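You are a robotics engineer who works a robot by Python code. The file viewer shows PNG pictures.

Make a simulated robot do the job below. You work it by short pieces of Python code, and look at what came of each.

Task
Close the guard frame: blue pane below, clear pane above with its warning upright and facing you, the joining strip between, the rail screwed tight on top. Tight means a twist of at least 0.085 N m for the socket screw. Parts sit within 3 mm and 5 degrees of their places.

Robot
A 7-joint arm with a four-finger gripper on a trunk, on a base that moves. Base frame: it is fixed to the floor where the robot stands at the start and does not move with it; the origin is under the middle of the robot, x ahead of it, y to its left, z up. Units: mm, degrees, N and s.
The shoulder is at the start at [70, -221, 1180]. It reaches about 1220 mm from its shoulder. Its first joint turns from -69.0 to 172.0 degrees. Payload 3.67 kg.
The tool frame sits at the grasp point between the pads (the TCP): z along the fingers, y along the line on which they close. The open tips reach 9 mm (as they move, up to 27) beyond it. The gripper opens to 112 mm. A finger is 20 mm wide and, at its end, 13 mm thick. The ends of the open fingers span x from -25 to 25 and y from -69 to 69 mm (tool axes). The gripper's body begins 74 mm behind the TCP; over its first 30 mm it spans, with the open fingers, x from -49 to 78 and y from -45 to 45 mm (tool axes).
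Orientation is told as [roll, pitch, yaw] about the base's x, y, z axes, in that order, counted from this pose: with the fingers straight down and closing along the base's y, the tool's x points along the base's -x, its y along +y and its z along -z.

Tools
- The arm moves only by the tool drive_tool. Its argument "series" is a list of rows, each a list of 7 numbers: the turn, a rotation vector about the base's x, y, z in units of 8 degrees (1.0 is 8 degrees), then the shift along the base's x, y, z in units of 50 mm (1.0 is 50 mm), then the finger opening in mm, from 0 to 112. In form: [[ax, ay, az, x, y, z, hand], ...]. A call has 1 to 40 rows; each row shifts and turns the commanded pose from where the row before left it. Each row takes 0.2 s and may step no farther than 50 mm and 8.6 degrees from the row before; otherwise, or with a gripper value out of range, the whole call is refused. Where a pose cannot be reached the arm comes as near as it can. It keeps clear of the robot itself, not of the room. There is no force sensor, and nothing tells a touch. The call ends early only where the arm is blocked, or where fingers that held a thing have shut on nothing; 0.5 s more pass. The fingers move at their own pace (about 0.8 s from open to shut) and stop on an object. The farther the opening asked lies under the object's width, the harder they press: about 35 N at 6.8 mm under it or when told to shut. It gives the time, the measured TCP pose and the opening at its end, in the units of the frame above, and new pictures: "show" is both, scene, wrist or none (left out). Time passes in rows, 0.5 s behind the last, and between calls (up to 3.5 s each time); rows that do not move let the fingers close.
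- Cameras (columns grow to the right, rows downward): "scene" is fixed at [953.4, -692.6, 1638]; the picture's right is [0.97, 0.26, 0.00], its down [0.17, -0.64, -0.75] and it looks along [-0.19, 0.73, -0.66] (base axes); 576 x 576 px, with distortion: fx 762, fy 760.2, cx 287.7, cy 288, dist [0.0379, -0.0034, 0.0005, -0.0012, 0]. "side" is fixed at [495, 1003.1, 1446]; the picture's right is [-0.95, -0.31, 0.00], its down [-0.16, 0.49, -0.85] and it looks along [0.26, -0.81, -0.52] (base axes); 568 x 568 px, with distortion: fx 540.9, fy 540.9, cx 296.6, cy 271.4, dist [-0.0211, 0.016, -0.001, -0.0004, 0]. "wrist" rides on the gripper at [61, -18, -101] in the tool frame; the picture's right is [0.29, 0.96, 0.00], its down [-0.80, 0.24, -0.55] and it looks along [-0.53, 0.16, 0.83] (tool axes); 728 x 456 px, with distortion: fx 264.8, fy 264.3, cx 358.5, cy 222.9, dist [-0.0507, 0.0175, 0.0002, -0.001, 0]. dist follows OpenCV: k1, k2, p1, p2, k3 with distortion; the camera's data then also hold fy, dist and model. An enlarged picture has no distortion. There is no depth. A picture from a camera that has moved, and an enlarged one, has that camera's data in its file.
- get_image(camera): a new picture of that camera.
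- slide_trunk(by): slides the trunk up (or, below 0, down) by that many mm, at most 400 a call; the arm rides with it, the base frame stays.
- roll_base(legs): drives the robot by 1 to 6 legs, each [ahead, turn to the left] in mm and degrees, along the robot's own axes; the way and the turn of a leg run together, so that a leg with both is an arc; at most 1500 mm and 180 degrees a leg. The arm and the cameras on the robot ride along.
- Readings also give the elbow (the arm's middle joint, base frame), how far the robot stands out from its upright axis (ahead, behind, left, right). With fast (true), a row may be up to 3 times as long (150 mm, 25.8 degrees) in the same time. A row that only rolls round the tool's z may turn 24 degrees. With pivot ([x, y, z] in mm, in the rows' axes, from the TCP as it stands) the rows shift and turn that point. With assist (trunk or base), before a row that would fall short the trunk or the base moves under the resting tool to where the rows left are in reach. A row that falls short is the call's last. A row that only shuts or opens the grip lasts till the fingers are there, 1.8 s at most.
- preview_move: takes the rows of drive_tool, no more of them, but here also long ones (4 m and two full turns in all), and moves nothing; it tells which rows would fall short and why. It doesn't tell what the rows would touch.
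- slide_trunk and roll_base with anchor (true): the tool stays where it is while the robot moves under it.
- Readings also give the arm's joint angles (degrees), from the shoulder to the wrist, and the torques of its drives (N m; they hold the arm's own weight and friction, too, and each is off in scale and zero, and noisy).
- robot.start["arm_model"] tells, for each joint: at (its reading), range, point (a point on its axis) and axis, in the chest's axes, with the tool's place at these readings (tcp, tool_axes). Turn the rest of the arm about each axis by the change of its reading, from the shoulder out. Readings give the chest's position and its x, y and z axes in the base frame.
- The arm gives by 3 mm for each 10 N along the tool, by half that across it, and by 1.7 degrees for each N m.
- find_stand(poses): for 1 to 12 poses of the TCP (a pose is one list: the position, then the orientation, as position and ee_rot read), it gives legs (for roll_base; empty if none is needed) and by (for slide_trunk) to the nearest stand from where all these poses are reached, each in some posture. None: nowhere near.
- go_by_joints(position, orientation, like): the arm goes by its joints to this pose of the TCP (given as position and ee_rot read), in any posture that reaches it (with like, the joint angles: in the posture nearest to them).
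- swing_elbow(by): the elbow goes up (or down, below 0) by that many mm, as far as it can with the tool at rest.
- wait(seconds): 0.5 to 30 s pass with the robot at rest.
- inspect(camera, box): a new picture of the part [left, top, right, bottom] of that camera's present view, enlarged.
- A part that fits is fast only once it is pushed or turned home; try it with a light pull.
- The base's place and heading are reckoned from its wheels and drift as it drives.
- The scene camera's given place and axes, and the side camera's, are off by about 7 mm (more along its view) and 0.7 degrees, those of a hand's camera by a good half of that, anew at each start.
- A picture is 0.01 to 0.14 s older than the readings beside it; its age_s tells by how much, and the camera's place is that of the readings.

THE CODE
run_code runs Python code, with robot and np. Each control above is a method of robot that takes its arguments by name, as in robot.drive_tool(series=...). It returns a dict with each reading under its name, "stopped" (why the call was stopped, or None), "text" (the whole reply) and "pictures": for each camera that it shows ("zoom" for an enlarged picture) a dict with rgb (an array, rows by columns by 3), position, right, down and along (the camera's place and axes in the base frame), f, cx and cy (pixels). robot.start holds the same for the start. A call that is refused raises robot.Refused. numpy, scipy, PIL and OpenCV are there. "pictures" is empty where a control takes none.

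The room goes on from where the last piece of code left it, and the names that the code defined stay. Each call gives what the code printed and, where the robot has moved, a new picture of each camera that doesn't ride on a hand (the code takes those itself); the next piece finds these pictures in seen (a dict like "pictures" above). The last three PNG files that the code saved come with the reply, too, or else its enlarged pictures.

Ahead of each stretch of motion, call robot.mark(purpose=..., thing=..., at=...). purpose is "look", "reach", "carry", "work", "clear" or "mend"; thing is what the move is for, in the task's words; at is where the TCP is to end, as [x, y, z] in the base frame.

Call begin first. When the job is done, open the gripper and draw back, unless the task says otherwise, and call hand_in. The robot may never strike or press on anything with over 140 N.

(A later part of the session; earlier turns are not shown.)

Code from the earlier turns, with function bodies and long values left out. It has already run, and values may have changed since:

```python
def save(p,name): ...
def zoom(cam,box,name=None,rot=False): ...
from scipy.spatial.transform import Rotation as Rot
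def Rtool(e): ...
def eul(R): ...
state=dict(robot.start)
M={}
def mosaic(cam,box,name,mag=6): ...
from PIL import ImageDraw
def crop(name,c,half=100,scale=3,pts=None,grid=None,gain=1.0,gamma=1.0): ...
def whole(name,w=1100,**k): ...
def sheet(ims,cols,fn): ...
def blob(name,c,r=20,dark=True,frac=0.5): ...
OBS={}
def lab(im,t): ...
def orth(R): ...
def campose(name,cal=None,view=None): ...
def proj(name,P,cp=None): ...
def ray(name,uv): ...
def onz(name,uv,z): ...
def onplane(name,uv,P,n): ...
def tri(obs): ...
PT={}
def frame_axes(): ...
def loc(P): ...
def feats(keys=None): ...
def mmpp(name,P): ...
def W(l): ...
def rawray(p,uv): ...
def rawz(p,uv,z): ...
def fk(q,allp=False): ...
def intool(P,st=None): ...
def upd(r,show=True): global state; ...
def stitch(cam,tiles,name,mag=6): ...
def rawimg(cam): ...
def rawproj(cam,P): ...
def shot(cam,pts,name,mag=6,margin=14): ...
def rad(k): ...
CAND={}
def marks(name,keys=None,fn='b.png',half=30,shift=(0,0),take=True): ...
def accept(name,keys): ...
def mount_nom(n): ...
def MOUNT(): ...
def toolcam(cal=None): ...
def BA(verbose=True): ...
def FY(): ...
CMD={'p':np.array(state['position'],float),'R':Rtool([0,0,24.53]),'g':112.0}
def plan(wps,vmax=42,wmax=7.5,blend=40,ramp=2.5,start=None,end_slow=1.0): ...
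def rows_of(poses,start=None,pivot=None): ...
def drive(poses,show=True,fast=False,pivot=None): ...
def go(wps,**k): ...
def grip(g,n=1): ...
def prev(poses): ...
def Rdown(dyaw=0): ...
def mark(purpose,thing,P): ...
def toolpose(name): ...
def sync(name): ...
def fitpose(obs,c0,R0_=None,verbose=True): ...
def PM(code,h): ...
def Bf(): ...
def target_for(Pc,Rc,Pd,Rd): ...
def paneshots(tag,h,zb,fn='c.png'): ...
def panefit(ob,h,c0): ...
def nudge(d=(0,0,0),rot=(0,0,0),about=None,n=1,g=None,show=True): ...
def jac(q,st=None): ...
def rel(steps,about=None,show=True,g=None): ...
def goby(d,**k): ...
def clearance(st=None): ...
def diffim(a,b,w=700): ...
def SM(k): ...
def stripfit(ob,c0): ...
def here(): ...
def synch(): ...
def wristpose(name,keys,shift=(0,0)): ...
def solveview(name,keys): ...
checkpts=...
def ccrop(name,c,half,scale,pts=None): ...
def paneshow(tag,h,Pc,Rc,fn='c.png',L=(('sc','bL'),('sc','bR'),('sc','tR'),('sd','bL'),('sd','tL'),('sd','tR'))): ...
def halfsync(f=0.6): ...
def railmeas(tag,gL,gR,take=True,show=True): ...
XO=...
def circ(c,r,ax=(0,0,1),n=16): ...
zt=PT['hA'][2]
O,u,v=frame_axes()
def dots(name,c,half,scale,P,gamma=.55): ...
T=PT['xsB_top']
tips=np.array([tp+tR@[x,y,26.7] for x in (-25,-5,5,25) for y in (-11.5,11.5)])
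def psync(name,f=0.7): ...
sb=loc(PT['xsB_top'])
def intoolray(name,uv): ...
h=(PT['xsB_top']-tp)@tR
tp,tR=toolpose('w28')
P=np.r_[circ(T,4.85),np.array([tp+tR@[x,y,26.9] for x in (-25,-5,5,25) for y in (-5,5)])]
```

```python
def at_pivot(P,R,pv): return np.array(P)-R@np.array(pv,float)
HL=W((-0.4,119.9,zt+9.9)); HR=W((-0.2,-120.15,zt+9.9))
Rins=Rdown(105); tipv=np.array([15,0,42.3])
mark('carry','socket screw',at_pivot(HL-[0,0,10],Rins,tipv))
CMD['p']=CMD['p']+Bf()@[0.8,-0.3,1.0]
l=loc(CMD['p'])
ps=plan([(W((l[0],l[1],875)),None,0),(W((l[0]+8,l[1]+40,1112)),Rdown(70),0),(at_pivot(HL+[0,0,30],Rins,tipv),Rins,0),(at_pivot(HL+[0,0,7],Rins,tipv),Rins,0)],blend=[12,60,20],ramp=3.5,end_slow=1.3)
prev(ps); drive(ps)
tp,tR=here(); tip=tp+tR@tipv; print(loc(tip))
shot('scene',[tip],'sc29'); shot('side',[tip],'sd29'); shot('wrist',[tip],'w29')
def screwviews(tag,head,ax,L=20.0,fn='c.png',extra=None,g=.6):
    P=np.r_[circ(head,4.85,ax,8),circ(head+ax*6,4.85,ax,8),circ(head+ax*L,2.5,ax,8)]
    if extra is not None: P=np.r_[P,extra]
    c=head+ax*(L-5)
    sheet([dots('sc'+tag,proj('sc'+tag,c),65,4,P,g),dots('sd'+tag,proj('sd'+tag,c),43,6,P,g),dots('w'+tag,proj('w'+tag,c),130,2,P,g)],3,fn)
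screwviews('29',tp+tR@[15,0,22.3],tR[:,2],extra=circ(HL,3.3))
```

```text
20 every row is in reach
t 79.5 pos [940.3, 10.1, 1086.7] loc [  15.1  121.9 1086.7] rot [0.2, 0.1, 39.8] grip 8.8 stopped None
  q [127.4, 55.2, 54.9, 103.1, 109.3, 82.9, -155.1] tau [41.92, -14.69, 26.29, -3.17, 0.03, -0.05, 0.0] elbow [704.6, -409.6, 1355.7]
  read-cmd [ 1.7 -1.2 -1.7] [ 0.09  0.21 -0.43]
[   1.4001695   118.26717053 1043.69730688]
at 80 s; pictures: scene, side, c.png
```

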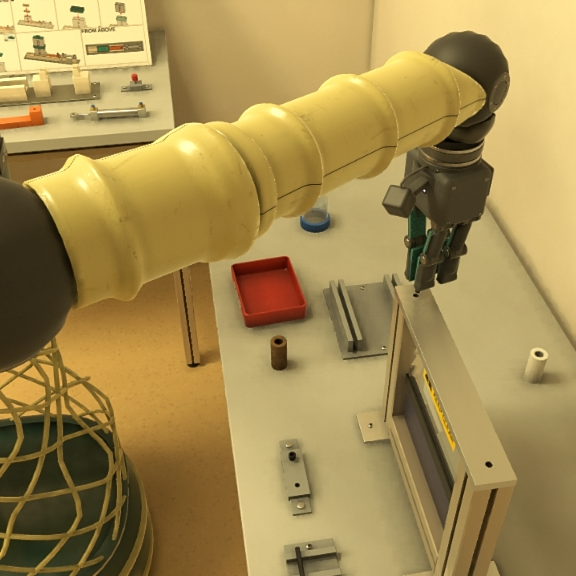

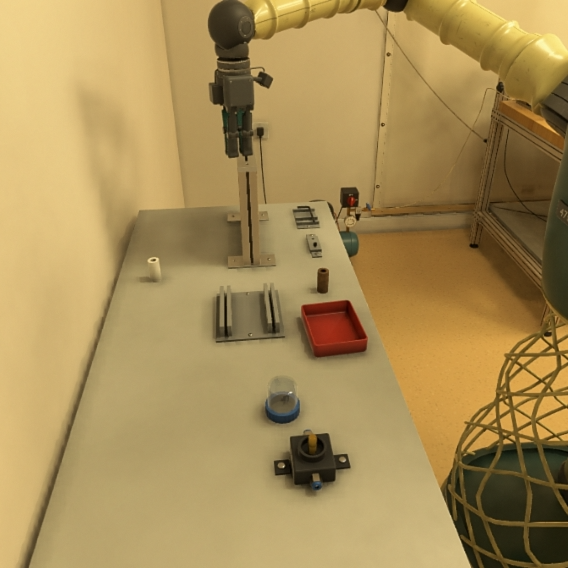

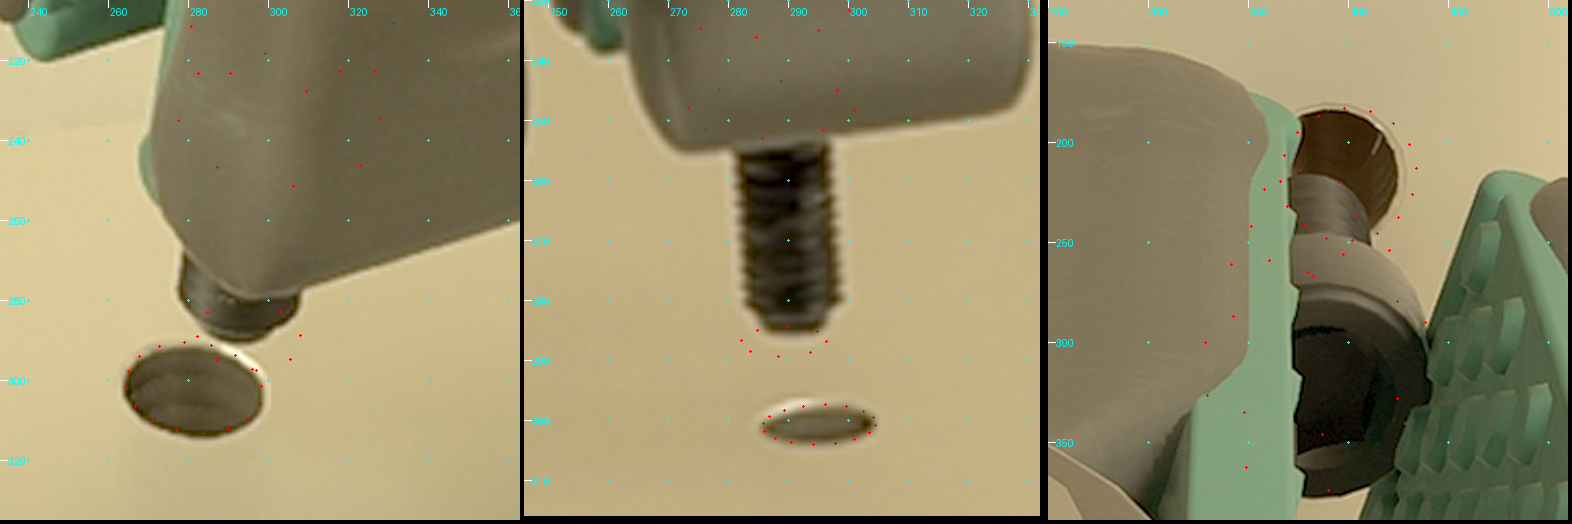

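```python
Pe,e=tri({'sc29':(292.8,278),'sd29':(290.5,280.3)}); print('end of full dia',(loc(Pe)-loc(HL)).round(2),e)
print('tip',(loc(onplane('sd29',(290.7,283.8),Pe,v))-loc(HL)).round(2),'upper',(loc(onplane('sd29',(289,256),Pe,v))-loc(HL)).round(2))
CAND[('HL','w29')]=np.array([391,216.]); PT['HL']=HL; PT['HR']=HR
tp,tR=solveview('w29',['HL']); print((Pe-tp)@tR)
d=loc(HL)-loc(Pe)
rel([(d[0]*.45,d[1]*.45,(d[2]+2.8)*.5),(d[0]*.3,d[1]*.3,(d[2]+2.8)*.5)])
def look3(tag,c): shot('scene',[c],'sc'+tag); shot('side',[c],'sd'+tag); shot('wrist',[c],'w'+tag)
look3('30',HL); screwviews('30',HL+[0,0,1.6+18.7],np.array([0,0,-1.]),L=18.7,extra=circ(HL,3.3))
```

```text
end of full dia [ 1.23 -1.15  7.1 ] [0.04, 0.04]
tip [ 1.26 -1.15  5.84] upper [ 1.36 -1.15 15.94]
view corr [ 0.01  0.01 -0.  ] [-0.71  0.52  0.06] res 0.2 tool [  15.54  122.78 1086.05] [  0.11  -0.02 104.6 ]
[15.22080363 -0.24665717 39.82359399]
t 80.2 pos [938.7, 11.5, 1083.0] loc [  14.3  123.9 1083. ] rot [0.1, 0.1, 39.8] grip 8.8 stopped None
  q [127.3, 55.3, 54.8, 103.6, 109.1, 82.6, -154.7] tau [41.56, -15.42, 26.01, -3.2, -0.02, -0.13, -0.04] elbow [706.9, -407.4, 1356.6]
  read-cmd [ 1.3 -0.2 -1.1] [ 0.01  0.14 -0.43]
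at 80 s; pictures: scene, side, c.png
```

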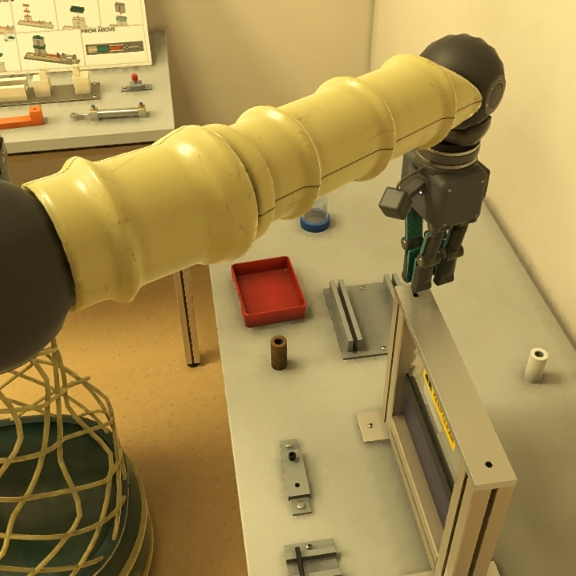

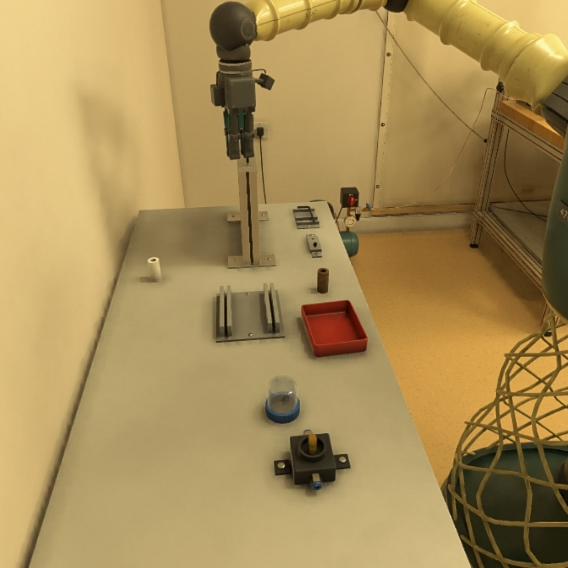

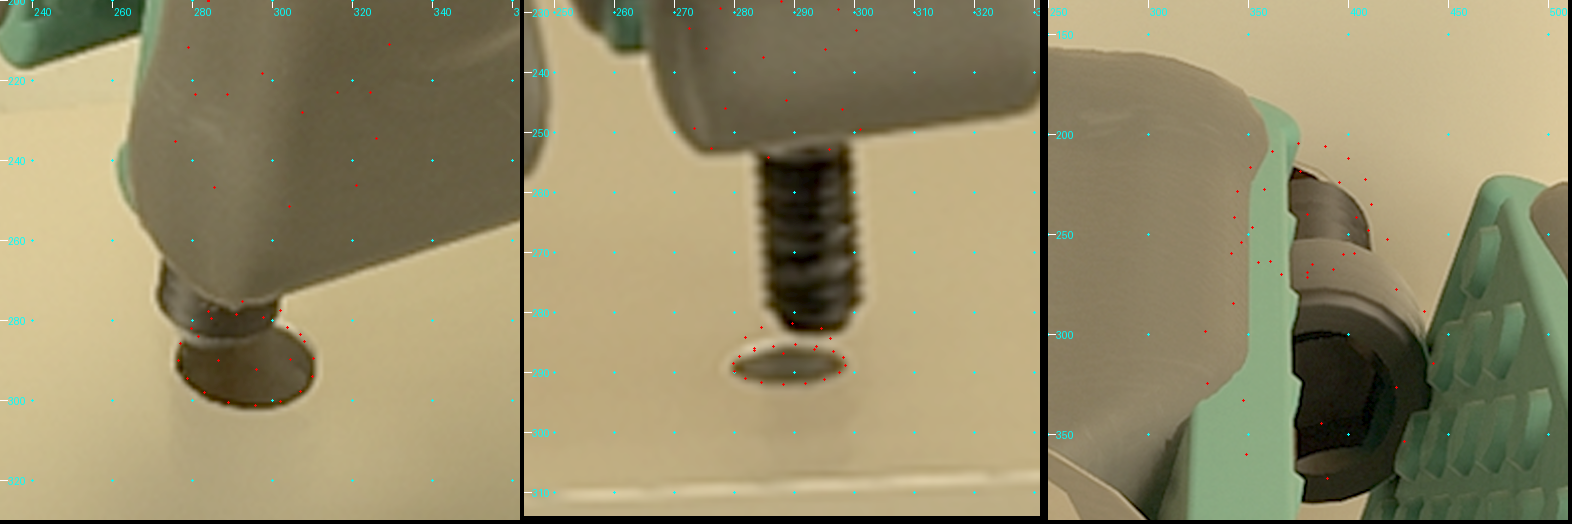

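```python
Pe,e=tri({'sc30':(286.5,273.8),'sd30':(293.2,278.3)}); print('end of full dia',(loc(Pe)-loc(HL)).round(2),e)
d=loc(HL)+[0.2,0,0]-loc(Pe)
rel([(d[0]*.4,d[1]*.4,-0.4),(d[0]*.3,d[1]*.3,-0.6),(0,0,-0.6)])
look3('31',HL); screwviews('31',HL+[0,0,0.8+18.7],np.array([0,0,-1.]),L=18.7,extra=circ(HL,3.3))
```

```text
end of full dia [-1.6   0.6   3.97] [0.05, 0.05]
t 80.9 pos [938.2, 12.7, 1082.1] loc [  14.3  125.2 1082.1] rot [0.0, 0.1, 39.8] grip 8.8 stopped None
  q [127.2, 55.2, 54.8, 103.5, 109.0, 82.4, -154.7] tau [41.39, -15.34, 25.55, -3.08, -0.16, -0.17, 0.03] elbow [706.0, -407.6, 1355.8]
  read-cmd [-0.5  0.8 -0.4] [-0.06  0.08 -0.43]
at 81 s; pictures: scene, side, c.png
```

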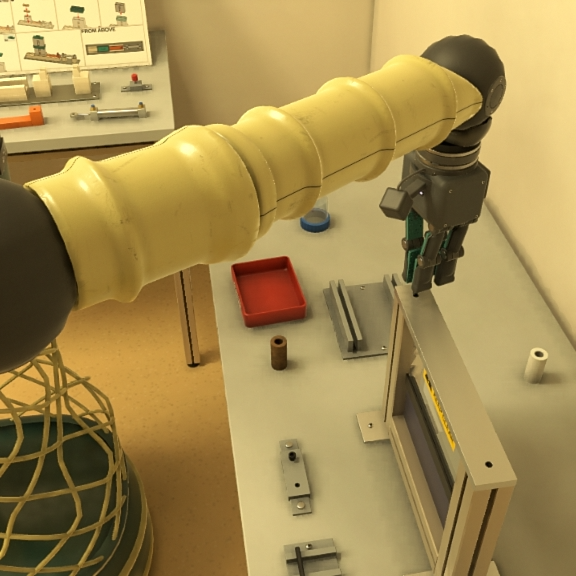

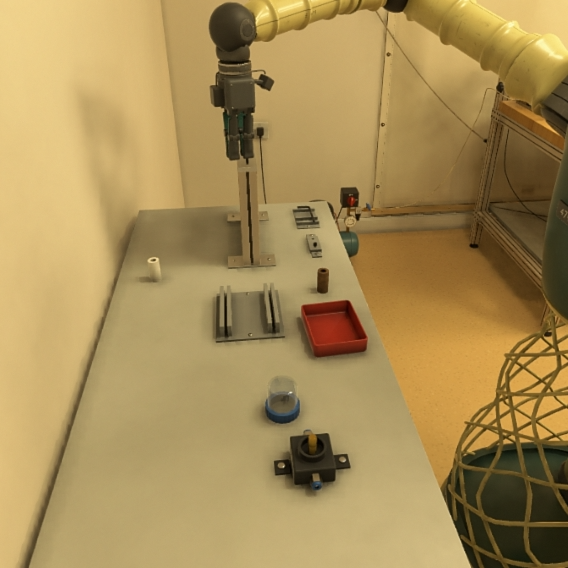

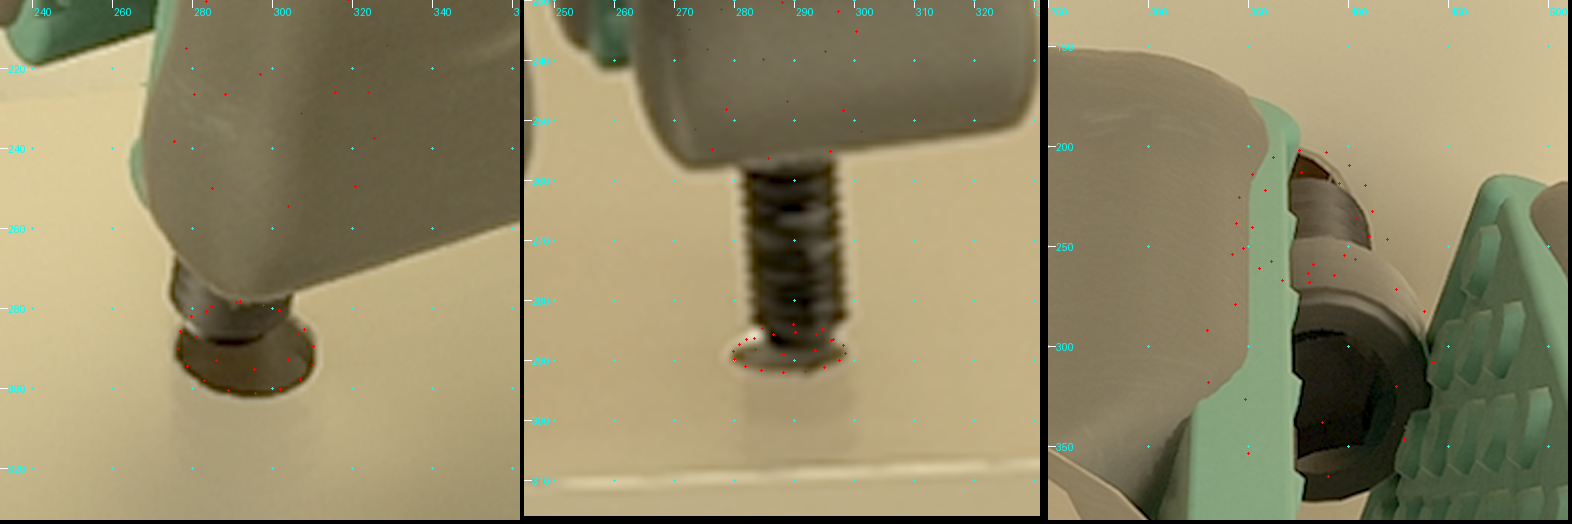

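```python
Pe,e=tri({'sc31':(289.8,275.8),'sd31':(290.7,283)}); print('end of full dia',(loc(Pe)-loc(HL)).round(2),e)
d=loc(HL)+[0.2,0,0]-loc(Pe)
rel([(d[0]*.5,d[1]*.5,-0.4),(d[0]*.35,d[1]*.35,-0.9),(0,0,-1.7),(0,0,-2.2),(0,0,-1.8)])
def railcorners(tag,fn='b.png',show=True):
    """rail pose from its edges near both ends (scene camera, top face)"""
    cs=[W((0,130,zt+9.9)),W((0,-130,zt+9.9))]; n='scr'+tag; shot('scene',cs,n)
    pts=np.array([W((a,b,zt+9.9)) for b in (139.9,-139.9) for a in (-19.95,19.95)])
    if show: sheet([crop(n,q,20,6,[q]) for q in proj(n,pts)],4,fn)
    return n
look3('32',HL); screwviews('32',HL+[0,0,-5.6+18.7],np.array([0,0,-1.]),L=13,extra=circ(HL,3.3)); railcorners('32')
```

```text
end of full dia [-0.6   1.38  2.59] [0.02, 0.02]
t 82.3 pos [940.1, 10.4, 1074.1] loc [  15.1  122.3 1074.1] rot [0.1, 0.1, 39.8] grip 8.8 stopped None
  q [126.7, 55.4, 54.5, 103.5, 108.6, 81.9, -154.9] tau [41.91, -14.49, 25.96, -3.1, -0.06, -0.12, 0.02] elbow [708.7, -405.4, 1353.3]
  read-cmd [ 0.3 -0.7 -1.4] [ 0.01  0.14 -0.43]
at 82 s; pictures: scene, side, c.png, b.png
```

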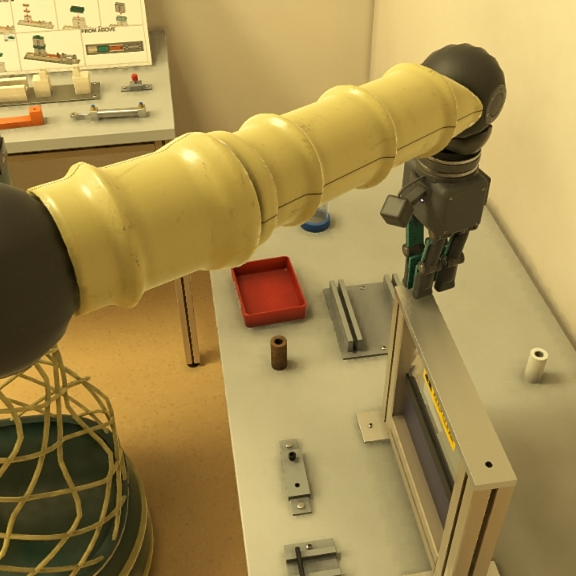

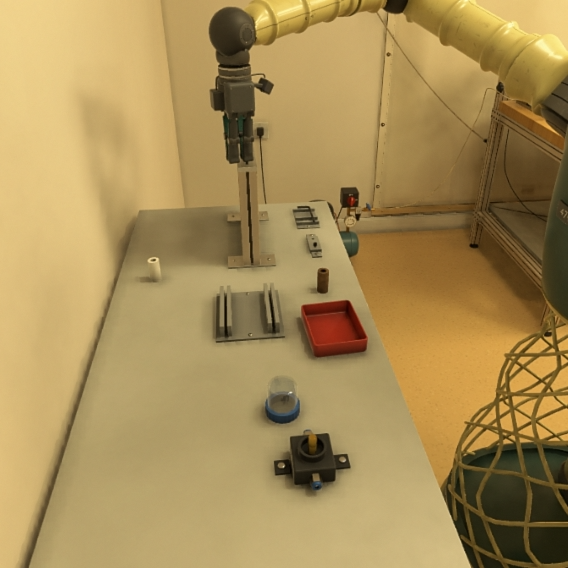

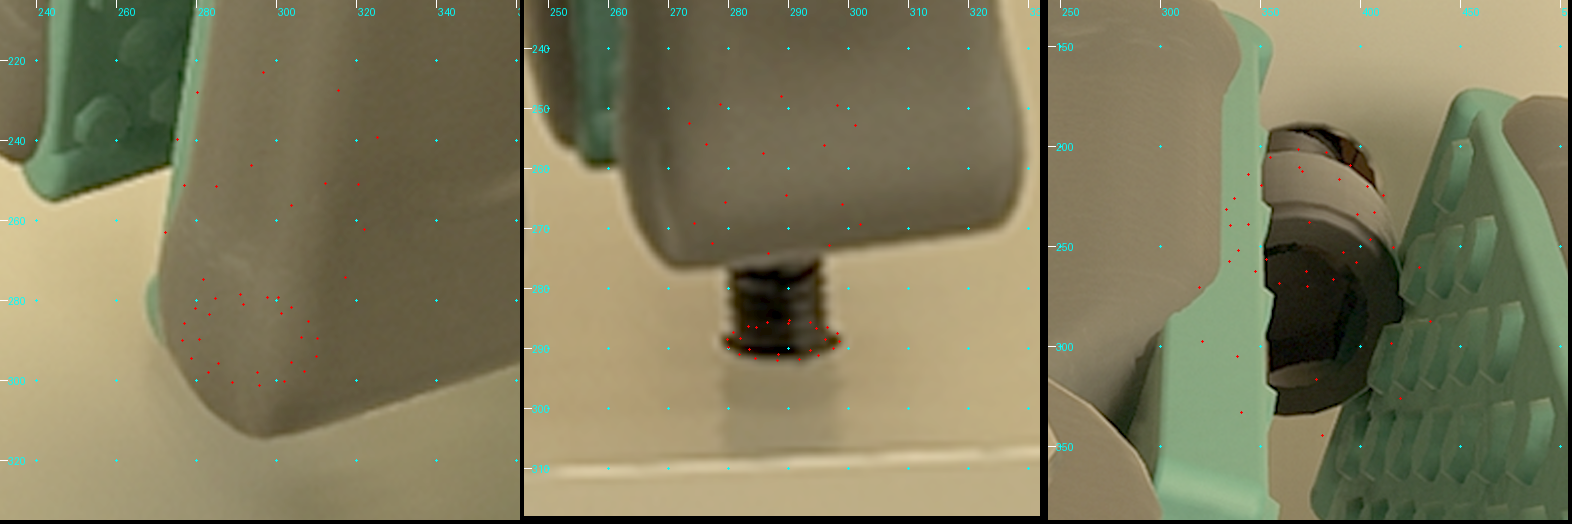

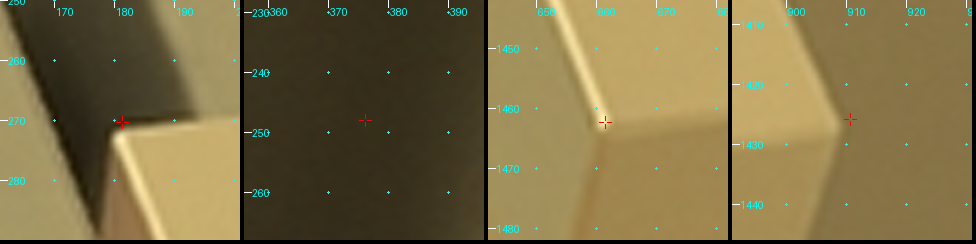

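```python
rel([(0.1,0.15,-1.6),(0,0.1,-1.7),(0,0,-1.4),(0,0,-1.0)])
def sideview(tag,H,fn='c.png'):
    shot('side',[H],'sd'+tag); shot('wrist',[H],'w'+tag)
    P=np.r_[circ(H,3.3,n=8),[H+[0,0,z]+u*s for z in range(0,11) for s in (-6,)]]
    return [lab(dots('sd'+tag,proj('sd'+tag,H+[0,0,5]),40,5,P,.6),'sd'+tag),lab(crop('w'+tag,proj('w'+tag,np.array([15,0,26]),toolcam()),100,2,gamma=.5),'w'+tag)]
sheet(sideview('33',HL),2,'c.png')
```

```text
t 83.3 pos [940.9, 11.3, 1072.9] loc [  16.2  122.8 1072.9] rot [0.1, 0.1, 39.8] grip 8.8 stopped None
  q [126.5, 55.3, 54.4, 103.6, 108.5, 81.6, -154.8] tau [37.52, -13.39, 22.1, -3.01, -0.38, -0.12, -0.02] elbow [708.2, -406.7, 1355.5]
  read-cmd [ 1.1 -0.1  3.1] [ 0.01  0.14 -0.43]
at 83 s; pictures: scene, side, c.png
```

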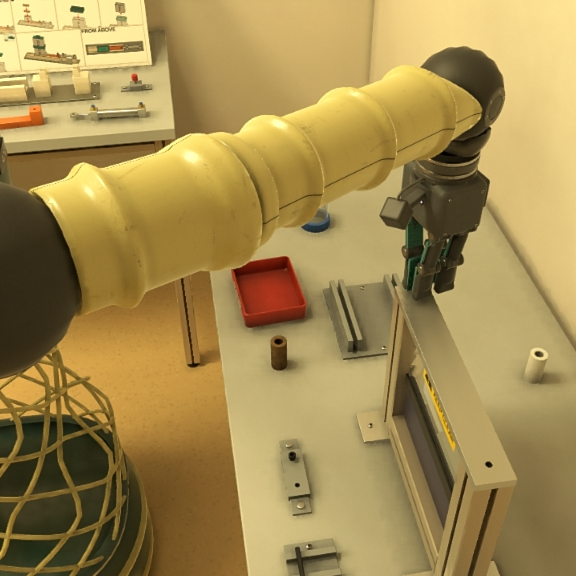

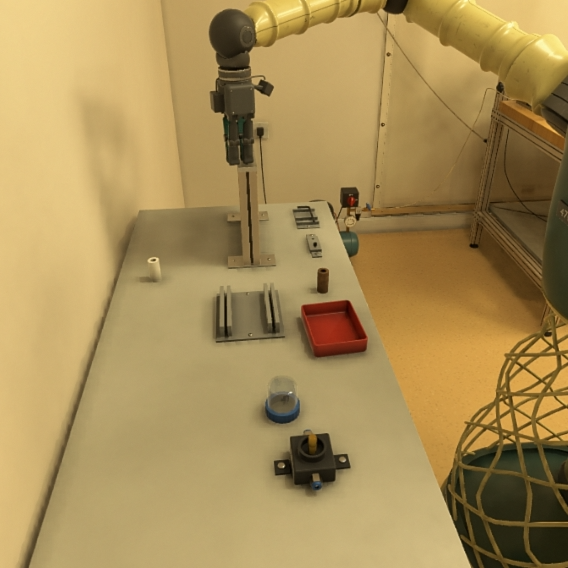

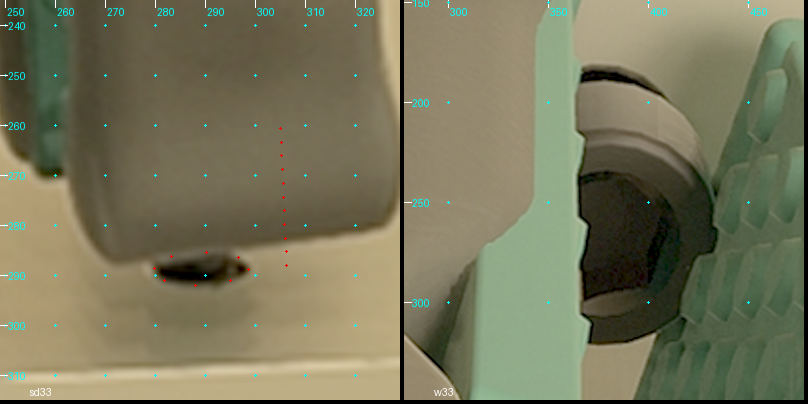

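```python
PV=np.array([15.2,-0.1,25.0])
def turnposes(deg,dz=0,step=16,g=None,ramp=1.5):
    n=1
    while True:
        k=np.arange(n)+0.5; w=np.minimum(1,np.minimum(k/ramp,(n-k)/ramp))
        if w.sum()*step>=abs(deg): break
        n+=1
    f=np.cumsum(w)/w.sum(); c=CMD['p']+CMD['R']@PV; ps=[]
    for a in f:
        R=Rot.from_euler('z',-deg*a,degrees=True).as_matrix()@CMD['R']; ps.append((c+[0,0,dz*a]-R@PV,R,CMD['g'] if g is None else g))
    return ps
FAST=[False]
def turn(deg,dz=0,step=16,g=None,show=True):
    ps=turnposes(deg,dz,step,g)
    try: return drive(ps,pivot=PV,fast=FAST[0] and step>8.5,show=show)
    except robot.Refused as ex:
        print('refused',ex); FAST[0]=True
        return drive(ps,pivot=PV,fast=True,show=show)
mark('work','socket screw',CMD['p'])
turn(105,-0.2,step=12)
sheet(sideview('34',HL),2,'c.png'); railcorners('34')
tp,tR=toolpose('w34'); print(loc(tp+tR@PV))
```

```text
refused row 2 steps farther than a row can; nothing moved
t 85.8 pos [934.8, -11.6, 1070.5] loc [   0.9  104.6 1070.5] rot [0.3, 0.3, -64.5] grip 8.8 stopped None
  q [133.9, 55.2, 44.8, 105.3, 111.2, 77.4, -52.7] tau [37.77, -16.93, 21.86, -4.04, -0.68, 0.32, -0.03] elbow [686.7, -417.3, 1378.9]
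  read-cmd [-0.   0.6  0.9] [ 0.4  -0.14  0.27]
[   1.06502819  119.29290047 1045.77449122]
at 86 s; pictures: scene, side, c.png, b.png
```

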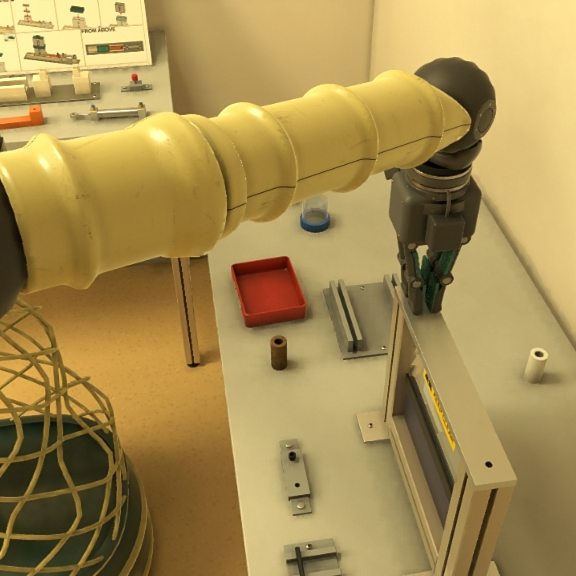

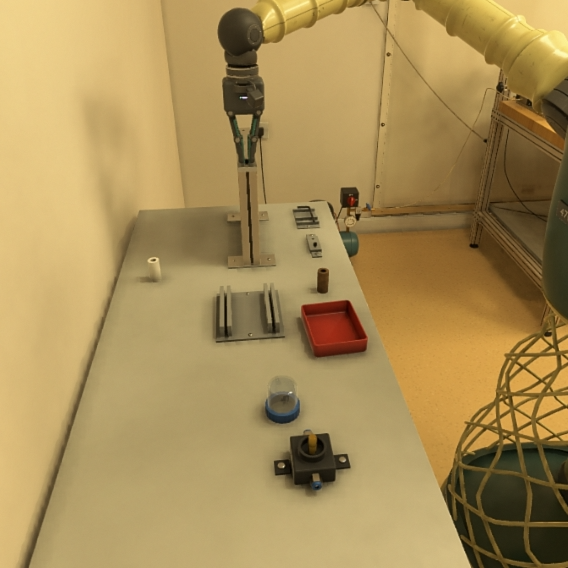

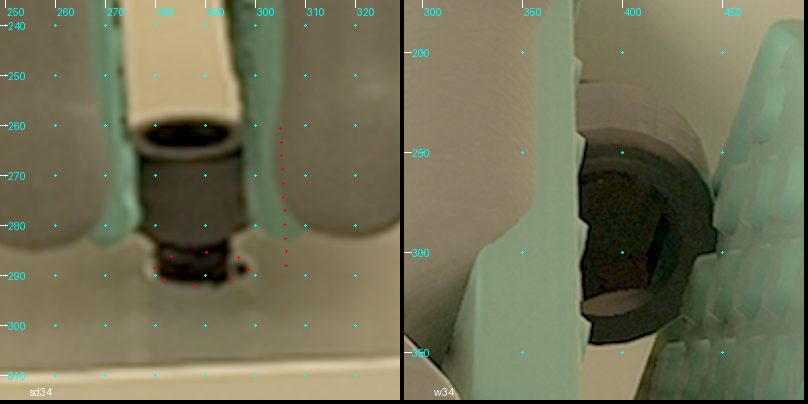

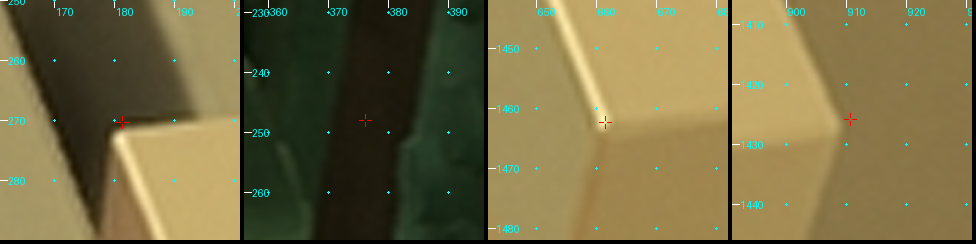

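```python
turn(212,-0.3,step=14)
ims=sideview('35',HL)
rel([(0,0,1.8),(0,0,1.8)])
ims+=sideview('36',HL); sheet(ims,4,'c.png')
```

```text
t 89.6 pos [930.6, 16.4, 1071.0] loc [   9.   131.8 1071. ] rot [-0.2, -0.1, 83.1] grip 8.8 stopped None
  q [147.7, 34.6, 17.5, 105.1, 132.9, 57.5, 148.7] tau [37.7, -15.32, 16.19, -6.25, 0.32, 0.06, -0.09] elbow [650.3, -298.8, 1526.9]
  read-cmd [ 0.7 -0.2  1.7] [ 0.08 -0.21 -0.13]
t 90.0 pos [930.6, 16.4, 1071.0] loc [   9.   131.8 1071. ] rot [-0.1, -0.1, 83.1] grip 8.8 stopped None
  q [147.8, 34.7, 17.5, 105.1, 132.9, 57.5, 148.7] tau [43.42, -15.3, 17.78, -7.97, -0.08, 0.23, -0.05] elbow [647.4, -298.0, 1531.0]
  read-cmd [ 0.7 -0.2 -1.9] [ 0.09 -0.11 -0.13]
at 90 s; pictures: scene, side, c.png
```

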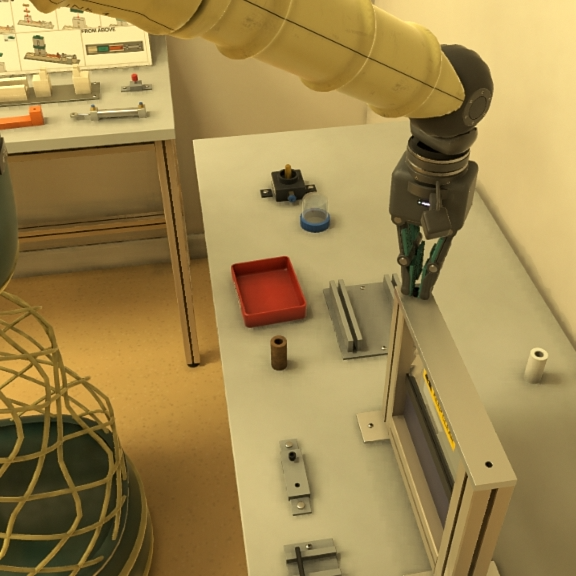

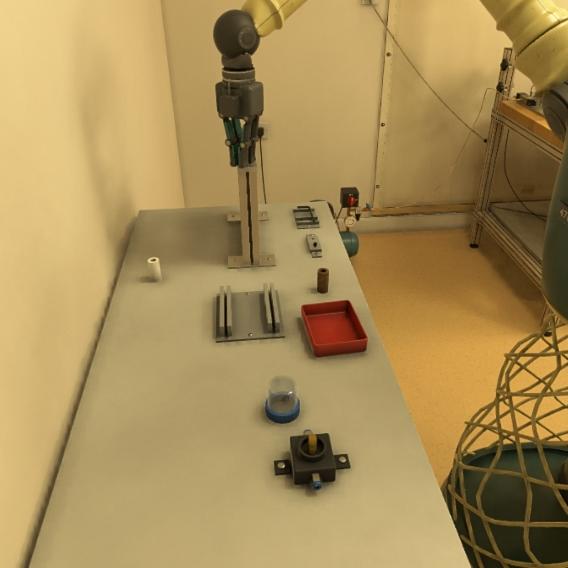

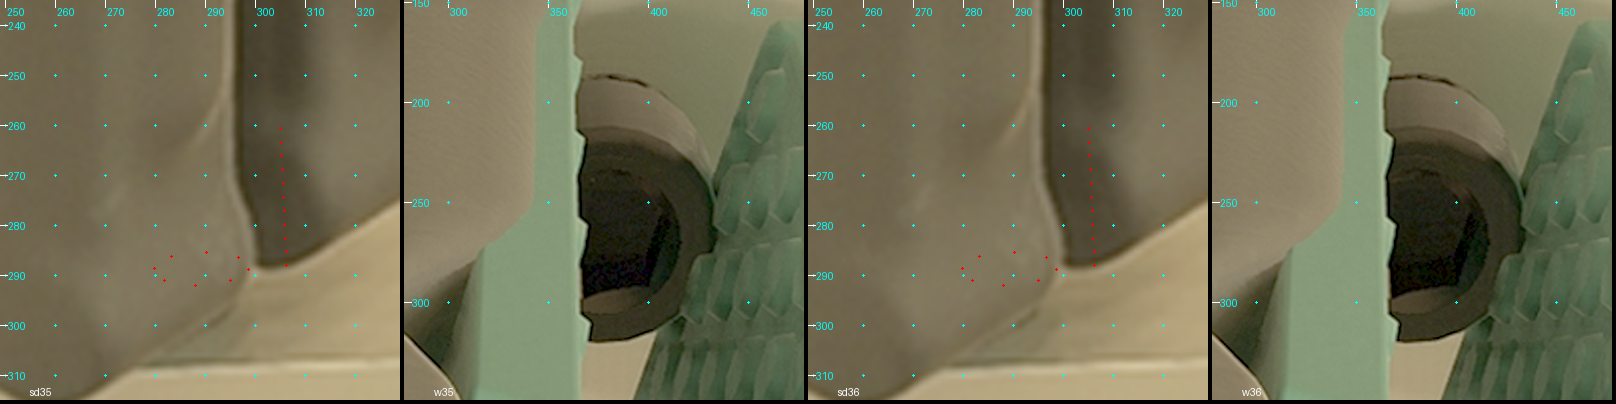

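```python
mark('clear','socket screw',CMD['p']+[0,0,30])
rel([(0,0,-1.5)],g=22)
cs=loc(campose('sc0')[1]); aB=np.degrees(np.arctan2(-cs[0],-120-cs[1])); print(cs,aB)
sa=loc(PT['xsA_top']); RB=Rdown(-aB)
if state['grip_width']>17:
    hp=at_pivot(PT['xsA_top']+[0,0,9],RB,[15,0,27]); l=loc(CMD['p']); h=loc(hp)
    mark('reach','socket screw',hp-[0,0,14])
    ps=plan([(W((l[0],l[1],1102)),None,22),(W((-70,l[1]-25,1102)),Rdown(-165),22),(W((h[0],h[1],1030)),Rdown(-100),22),(W((h[0],h[1],900)),RB,22),(hp,RB,22)],blend=[14,30,50,10],wmax=12,end_slow=1.6)
    prev(ps); drive(ps,fast=True); clearance()
    T=PT['xsA_top']
    checkpts('37',[('scene',[T],50),('wrist',[T],120),('wrist',[PT['fA1']],80),('wrist',[PT['s1']],80),('scene',circ(HL+[0,0,9.1],4.85,n=8),50),('side',circ(HL+[0,0,9.1],4.85,n=8),40),('scene',[HR],40),('side',[HR],40)],cols=4,gamma=.55)
```

```text
t 90.7 pos [928.7, 15.1, 1071.7] loc [   6.8  131.4 1071.7] rot [-0.3, 0.3, 83.0] grip 22.1 stopped None
  q [147.9, 34.5, 17.3, 105.2, 132.7, 57.7, 148.8] tau [40.5, -16.08, 17.6, -8.2, -0.01, -0.05, -0.04] elbow [648.9, -296.3, 1530.5]
  read-cmd [-1.2 -1.5  0.3] [-0.33 -0.26 -0.23]
[-247.37662472 -512.61563971 1638.34358417] 32.21393339138199
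20 every row is in reach
t 95.1 pos [801.7, -117.2, 853.2] loc [-164.5   65.8  853.2] rot [-0.1, 0.0, -97.1] grip 22.1 stopped None
  q [138.2, 65.6, 18.4, 125.8, 90.5, 58.8, -10.1] tau [29.91, -21.74, 20.99, 1.25, -0.06, -0.14, -0.03] elbow [646.7, -494.9, 1326.3]
  read-cmd [-0.8 -2.  -1.9] [ 0.01  0.1  -0.12]
elbow loc [-466. -210. 1326.] forearm clearance A,B [np.float64(108.0), np.float64(177.0)]
at 95 s; pictures: scene, side, c.png
```

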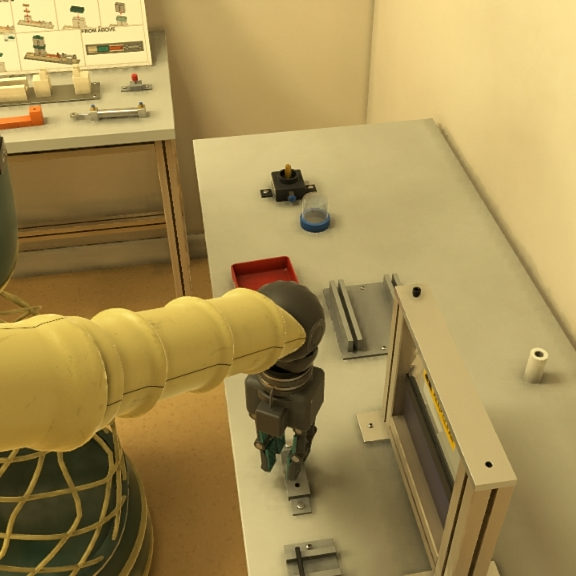

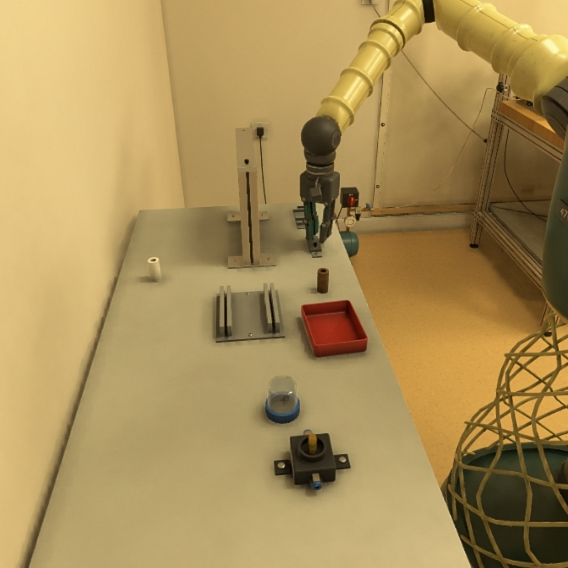

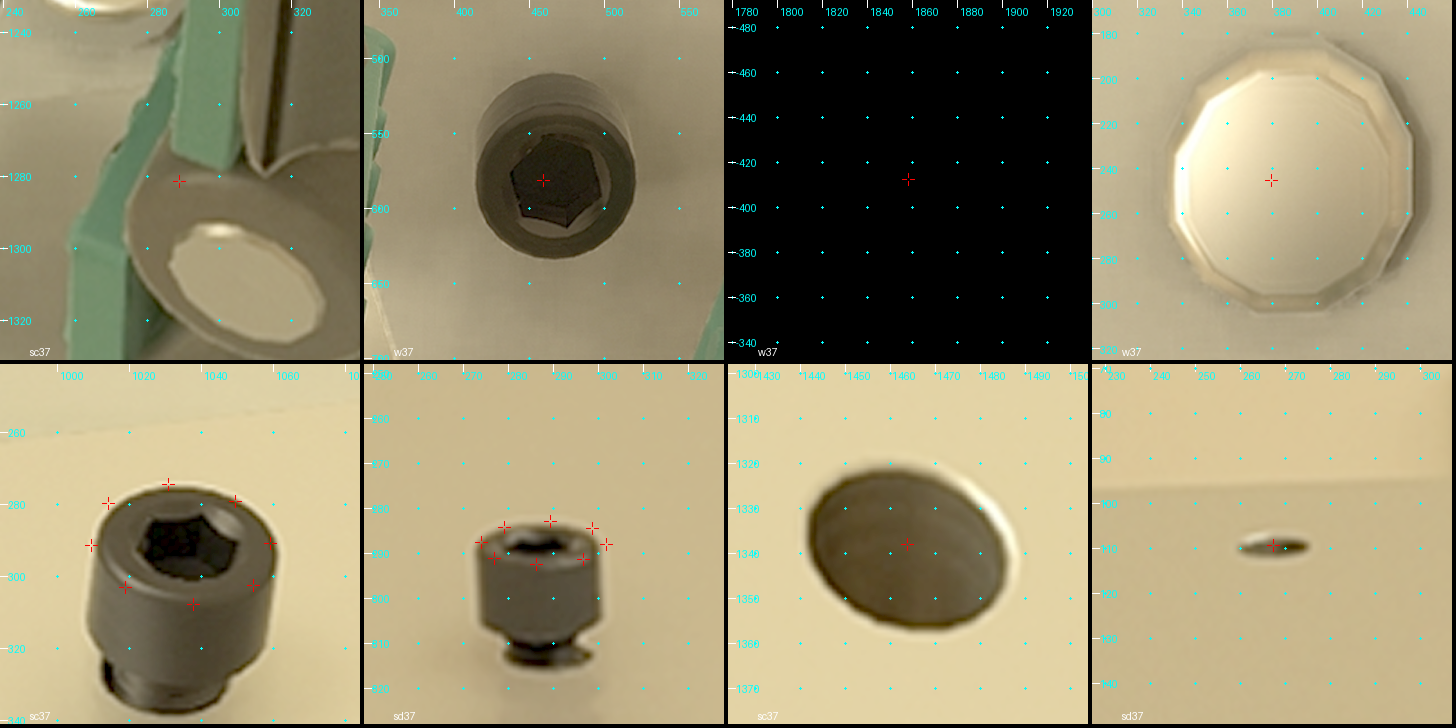

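```python
SIGV=[np.radians(0.12),1.0]
CAND[('xsA_top','w37')]=np.array([467.5,584]); CAND[('s1','w37')]=np.array([385,246.5])
tp,tR=solveview('w37',['xsA_top','s1']); print((T-tp)@tR)
shot('scene',[tp+[0,0,-15]],'sc37b'); shot('side',[T+[0,0,10]],'sd37b')
P=np.r_[circ(T,4.85,n=8),np.array([tp+tR@[x,y,26.7] for x in (-25,-5,5,25) for y in (-12.2,12.2)])]
sheet([dots('sc37b',proj('sc37b',tp+[0,0,-26]),130,2.5,P),dots('sd37b',proj('sd37b',tp+[0,0,-26]),65,5,P)],2,'c.png')
```

```text
view corr [ 0.01 -0.04 -0.09] [-0.63 -0.17 -0.89] res 1.9 tool [-164.87   66.13  852.9 ] [  0.11   0.22 -32.47]
[17.00257879  1.07948442 33.84270994]
at 95 s; pictures: c.png
```

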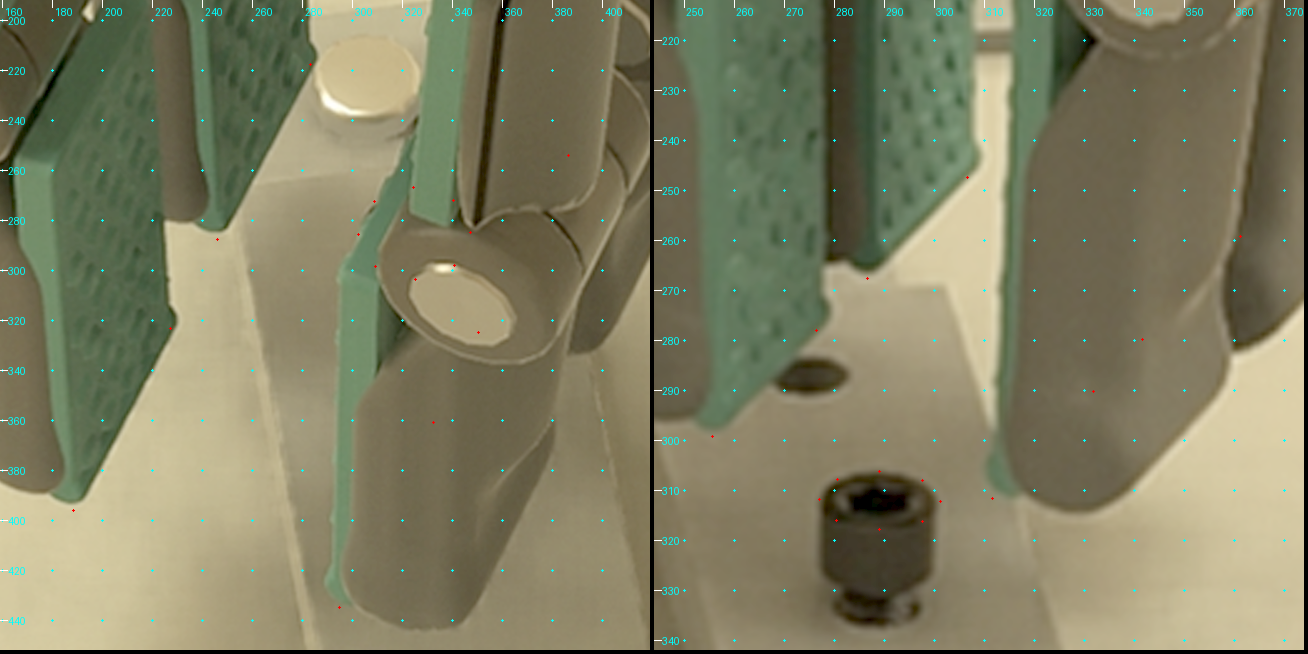

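```python
d=(tR@np.array([1.8,1.2,0]))@Bf()*0.7
rel([(d[0]*.5,d[1]*.5,-3),(d[0]*.4,d[1]*.4,-5),(d[0]*.1,d[1]*.1,-3),(0,0,-1.3)],g=18)
shot('wrist',[T,PT['s1']],'w38'); tp,tR=toolpose('w38'); print((T-tp)@tR)
shot('scene',[tp+[0,0,-15]],'sc38'); shot('side',[T+[0,0,10]],'sd38')
P=np.r_[circ(T,4.85,n=8),np.array([tp+tR@[x,y,26.8] for x in (-25,-5,5,25) for y in (-10,10)])]
sheet([dots('sc38',proj('sc38',tp+[0,0,-26]),125,2,P),dots('sd38',proj('sd38',tp+[0,0,-26]),62,4,P),dots('w38',proj('w38',T),200,1.25,P)],3,'c.png')
```

```text
t 96.1 pos [804.1, -114.7, 841.9] loc [-161.3   67.1  841.9] rot [-0.1, 0.0, -97.1] grip 17.9 stopped None
  q [136.3, 64.8, 18.7, 125.3, 89.8, 57.3, -9.5] tau [29.75, -22.02, 21.12, 1.65, -0.16, -0.16, 0.01] elbow [654.2, -491.8, 1325.6]
  read-cmd [ 0.6 -0.6 -0.9] [ 0.01  0.1  -0.12]
[15.28087558 -1.05768271 22.61313049]
at 96 s; pictures: scene, side, c.png
```

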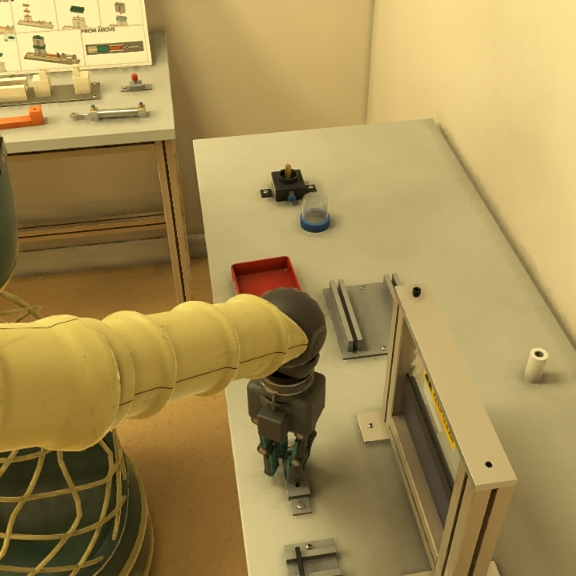

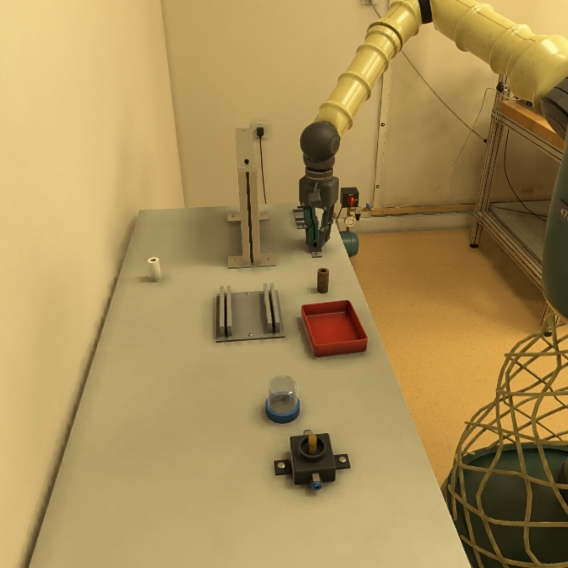

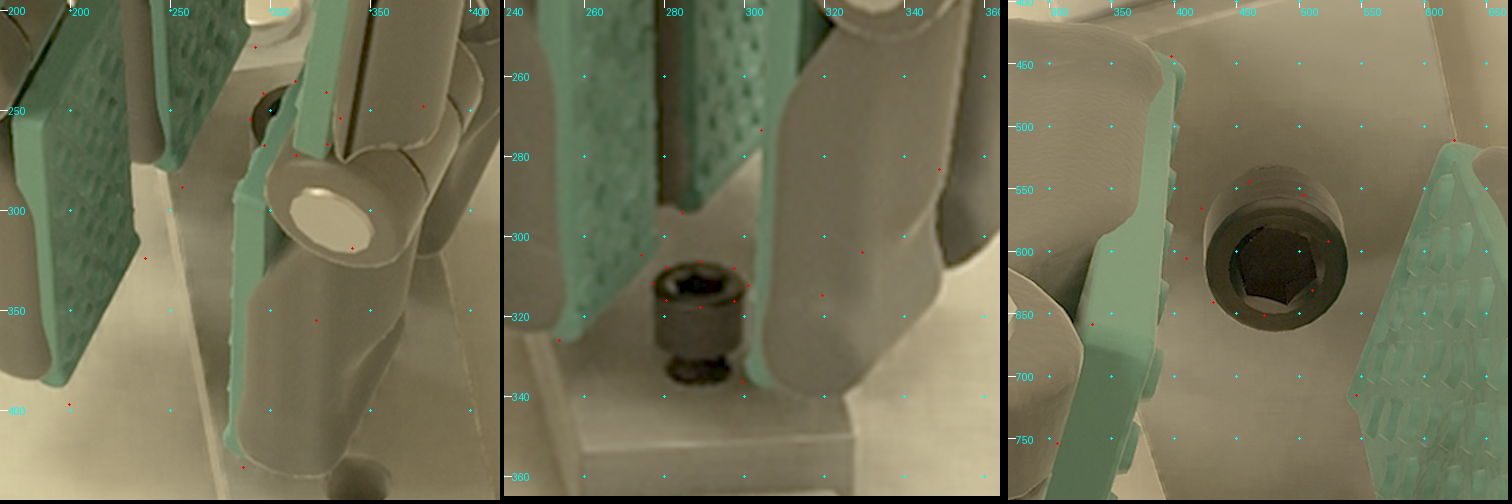

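```python
r=grip(0)
if 7<r['grip_width']<11:
    tipv=np.array([14.3,0,42.3])
    mark('carry','socket screw',at_pivot(HR-[0,0,10],RB,tipv))
    CMD['p']=CMD['p']+Bf()@[-0.5,-0.3,-0.9]
    l=loc(CMD['p'])
    ps=plan([(W((l[0],l[1],875)),None,0),(W((l[0]+25,l[1]-75,1114)),RB,0),(at_pivot(HR+[0,0,30],RB,tipv),RB,0),(at_pivot(HR+[0,0,4],RB,tipv),RB,0)],blend=[12,60,20],ramp=3.5,end_slow=1.6)
    drive(ps)
    tp,tR=here(); tip=tp+tR@tipv; print(loc(tip)-loc(HR))
    look3('39',HR); screwviews('39',tp+tR@[14.3,0,22.3],tR[:,2],extra=circ(HR,3.3))
```

```text
t 96.6 pos [804.6, -115.2, 841.4] loc [-161.    66.4  841.4] rot [-0.1, 0.0, -97.1] grip 10.0 stopped None
  q [136.2, 64.8, 18.7, 125.2, 89.9, 57.3, -9.6] tau [30.26, -20.96, 20.89, 1.72, -0.15, -0.17, 0.05] elbow [654.2, -491.8, 1325.6]
  read-cmd [ 1.1 -1.1 -1.4] [ 0.01  0.1  -0.12]
t 100.5 pos [1028.0, -232.1, 1086.6] loc [  -8.8 -134.6 1086.6] rot [-0.1, 0.3, -97.0] grip 10.0 stopped None
  q [142.8, 66.7, 34.5, 91.3, 108.6, 84.6, -44.1] tau [34.8, -29.21, 26.01, -2.64, -0.08, -0.07, 0.0] elbow [632.1, -502.5, 1339.5]
  read-cmd [ 0.1 -2.5  1.2] [ 0.31  0.06 -0.02]
[-1.53868347 -2.26475811  3.4519246 ]
at 100 s; pictures: scene, side, c.png
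```

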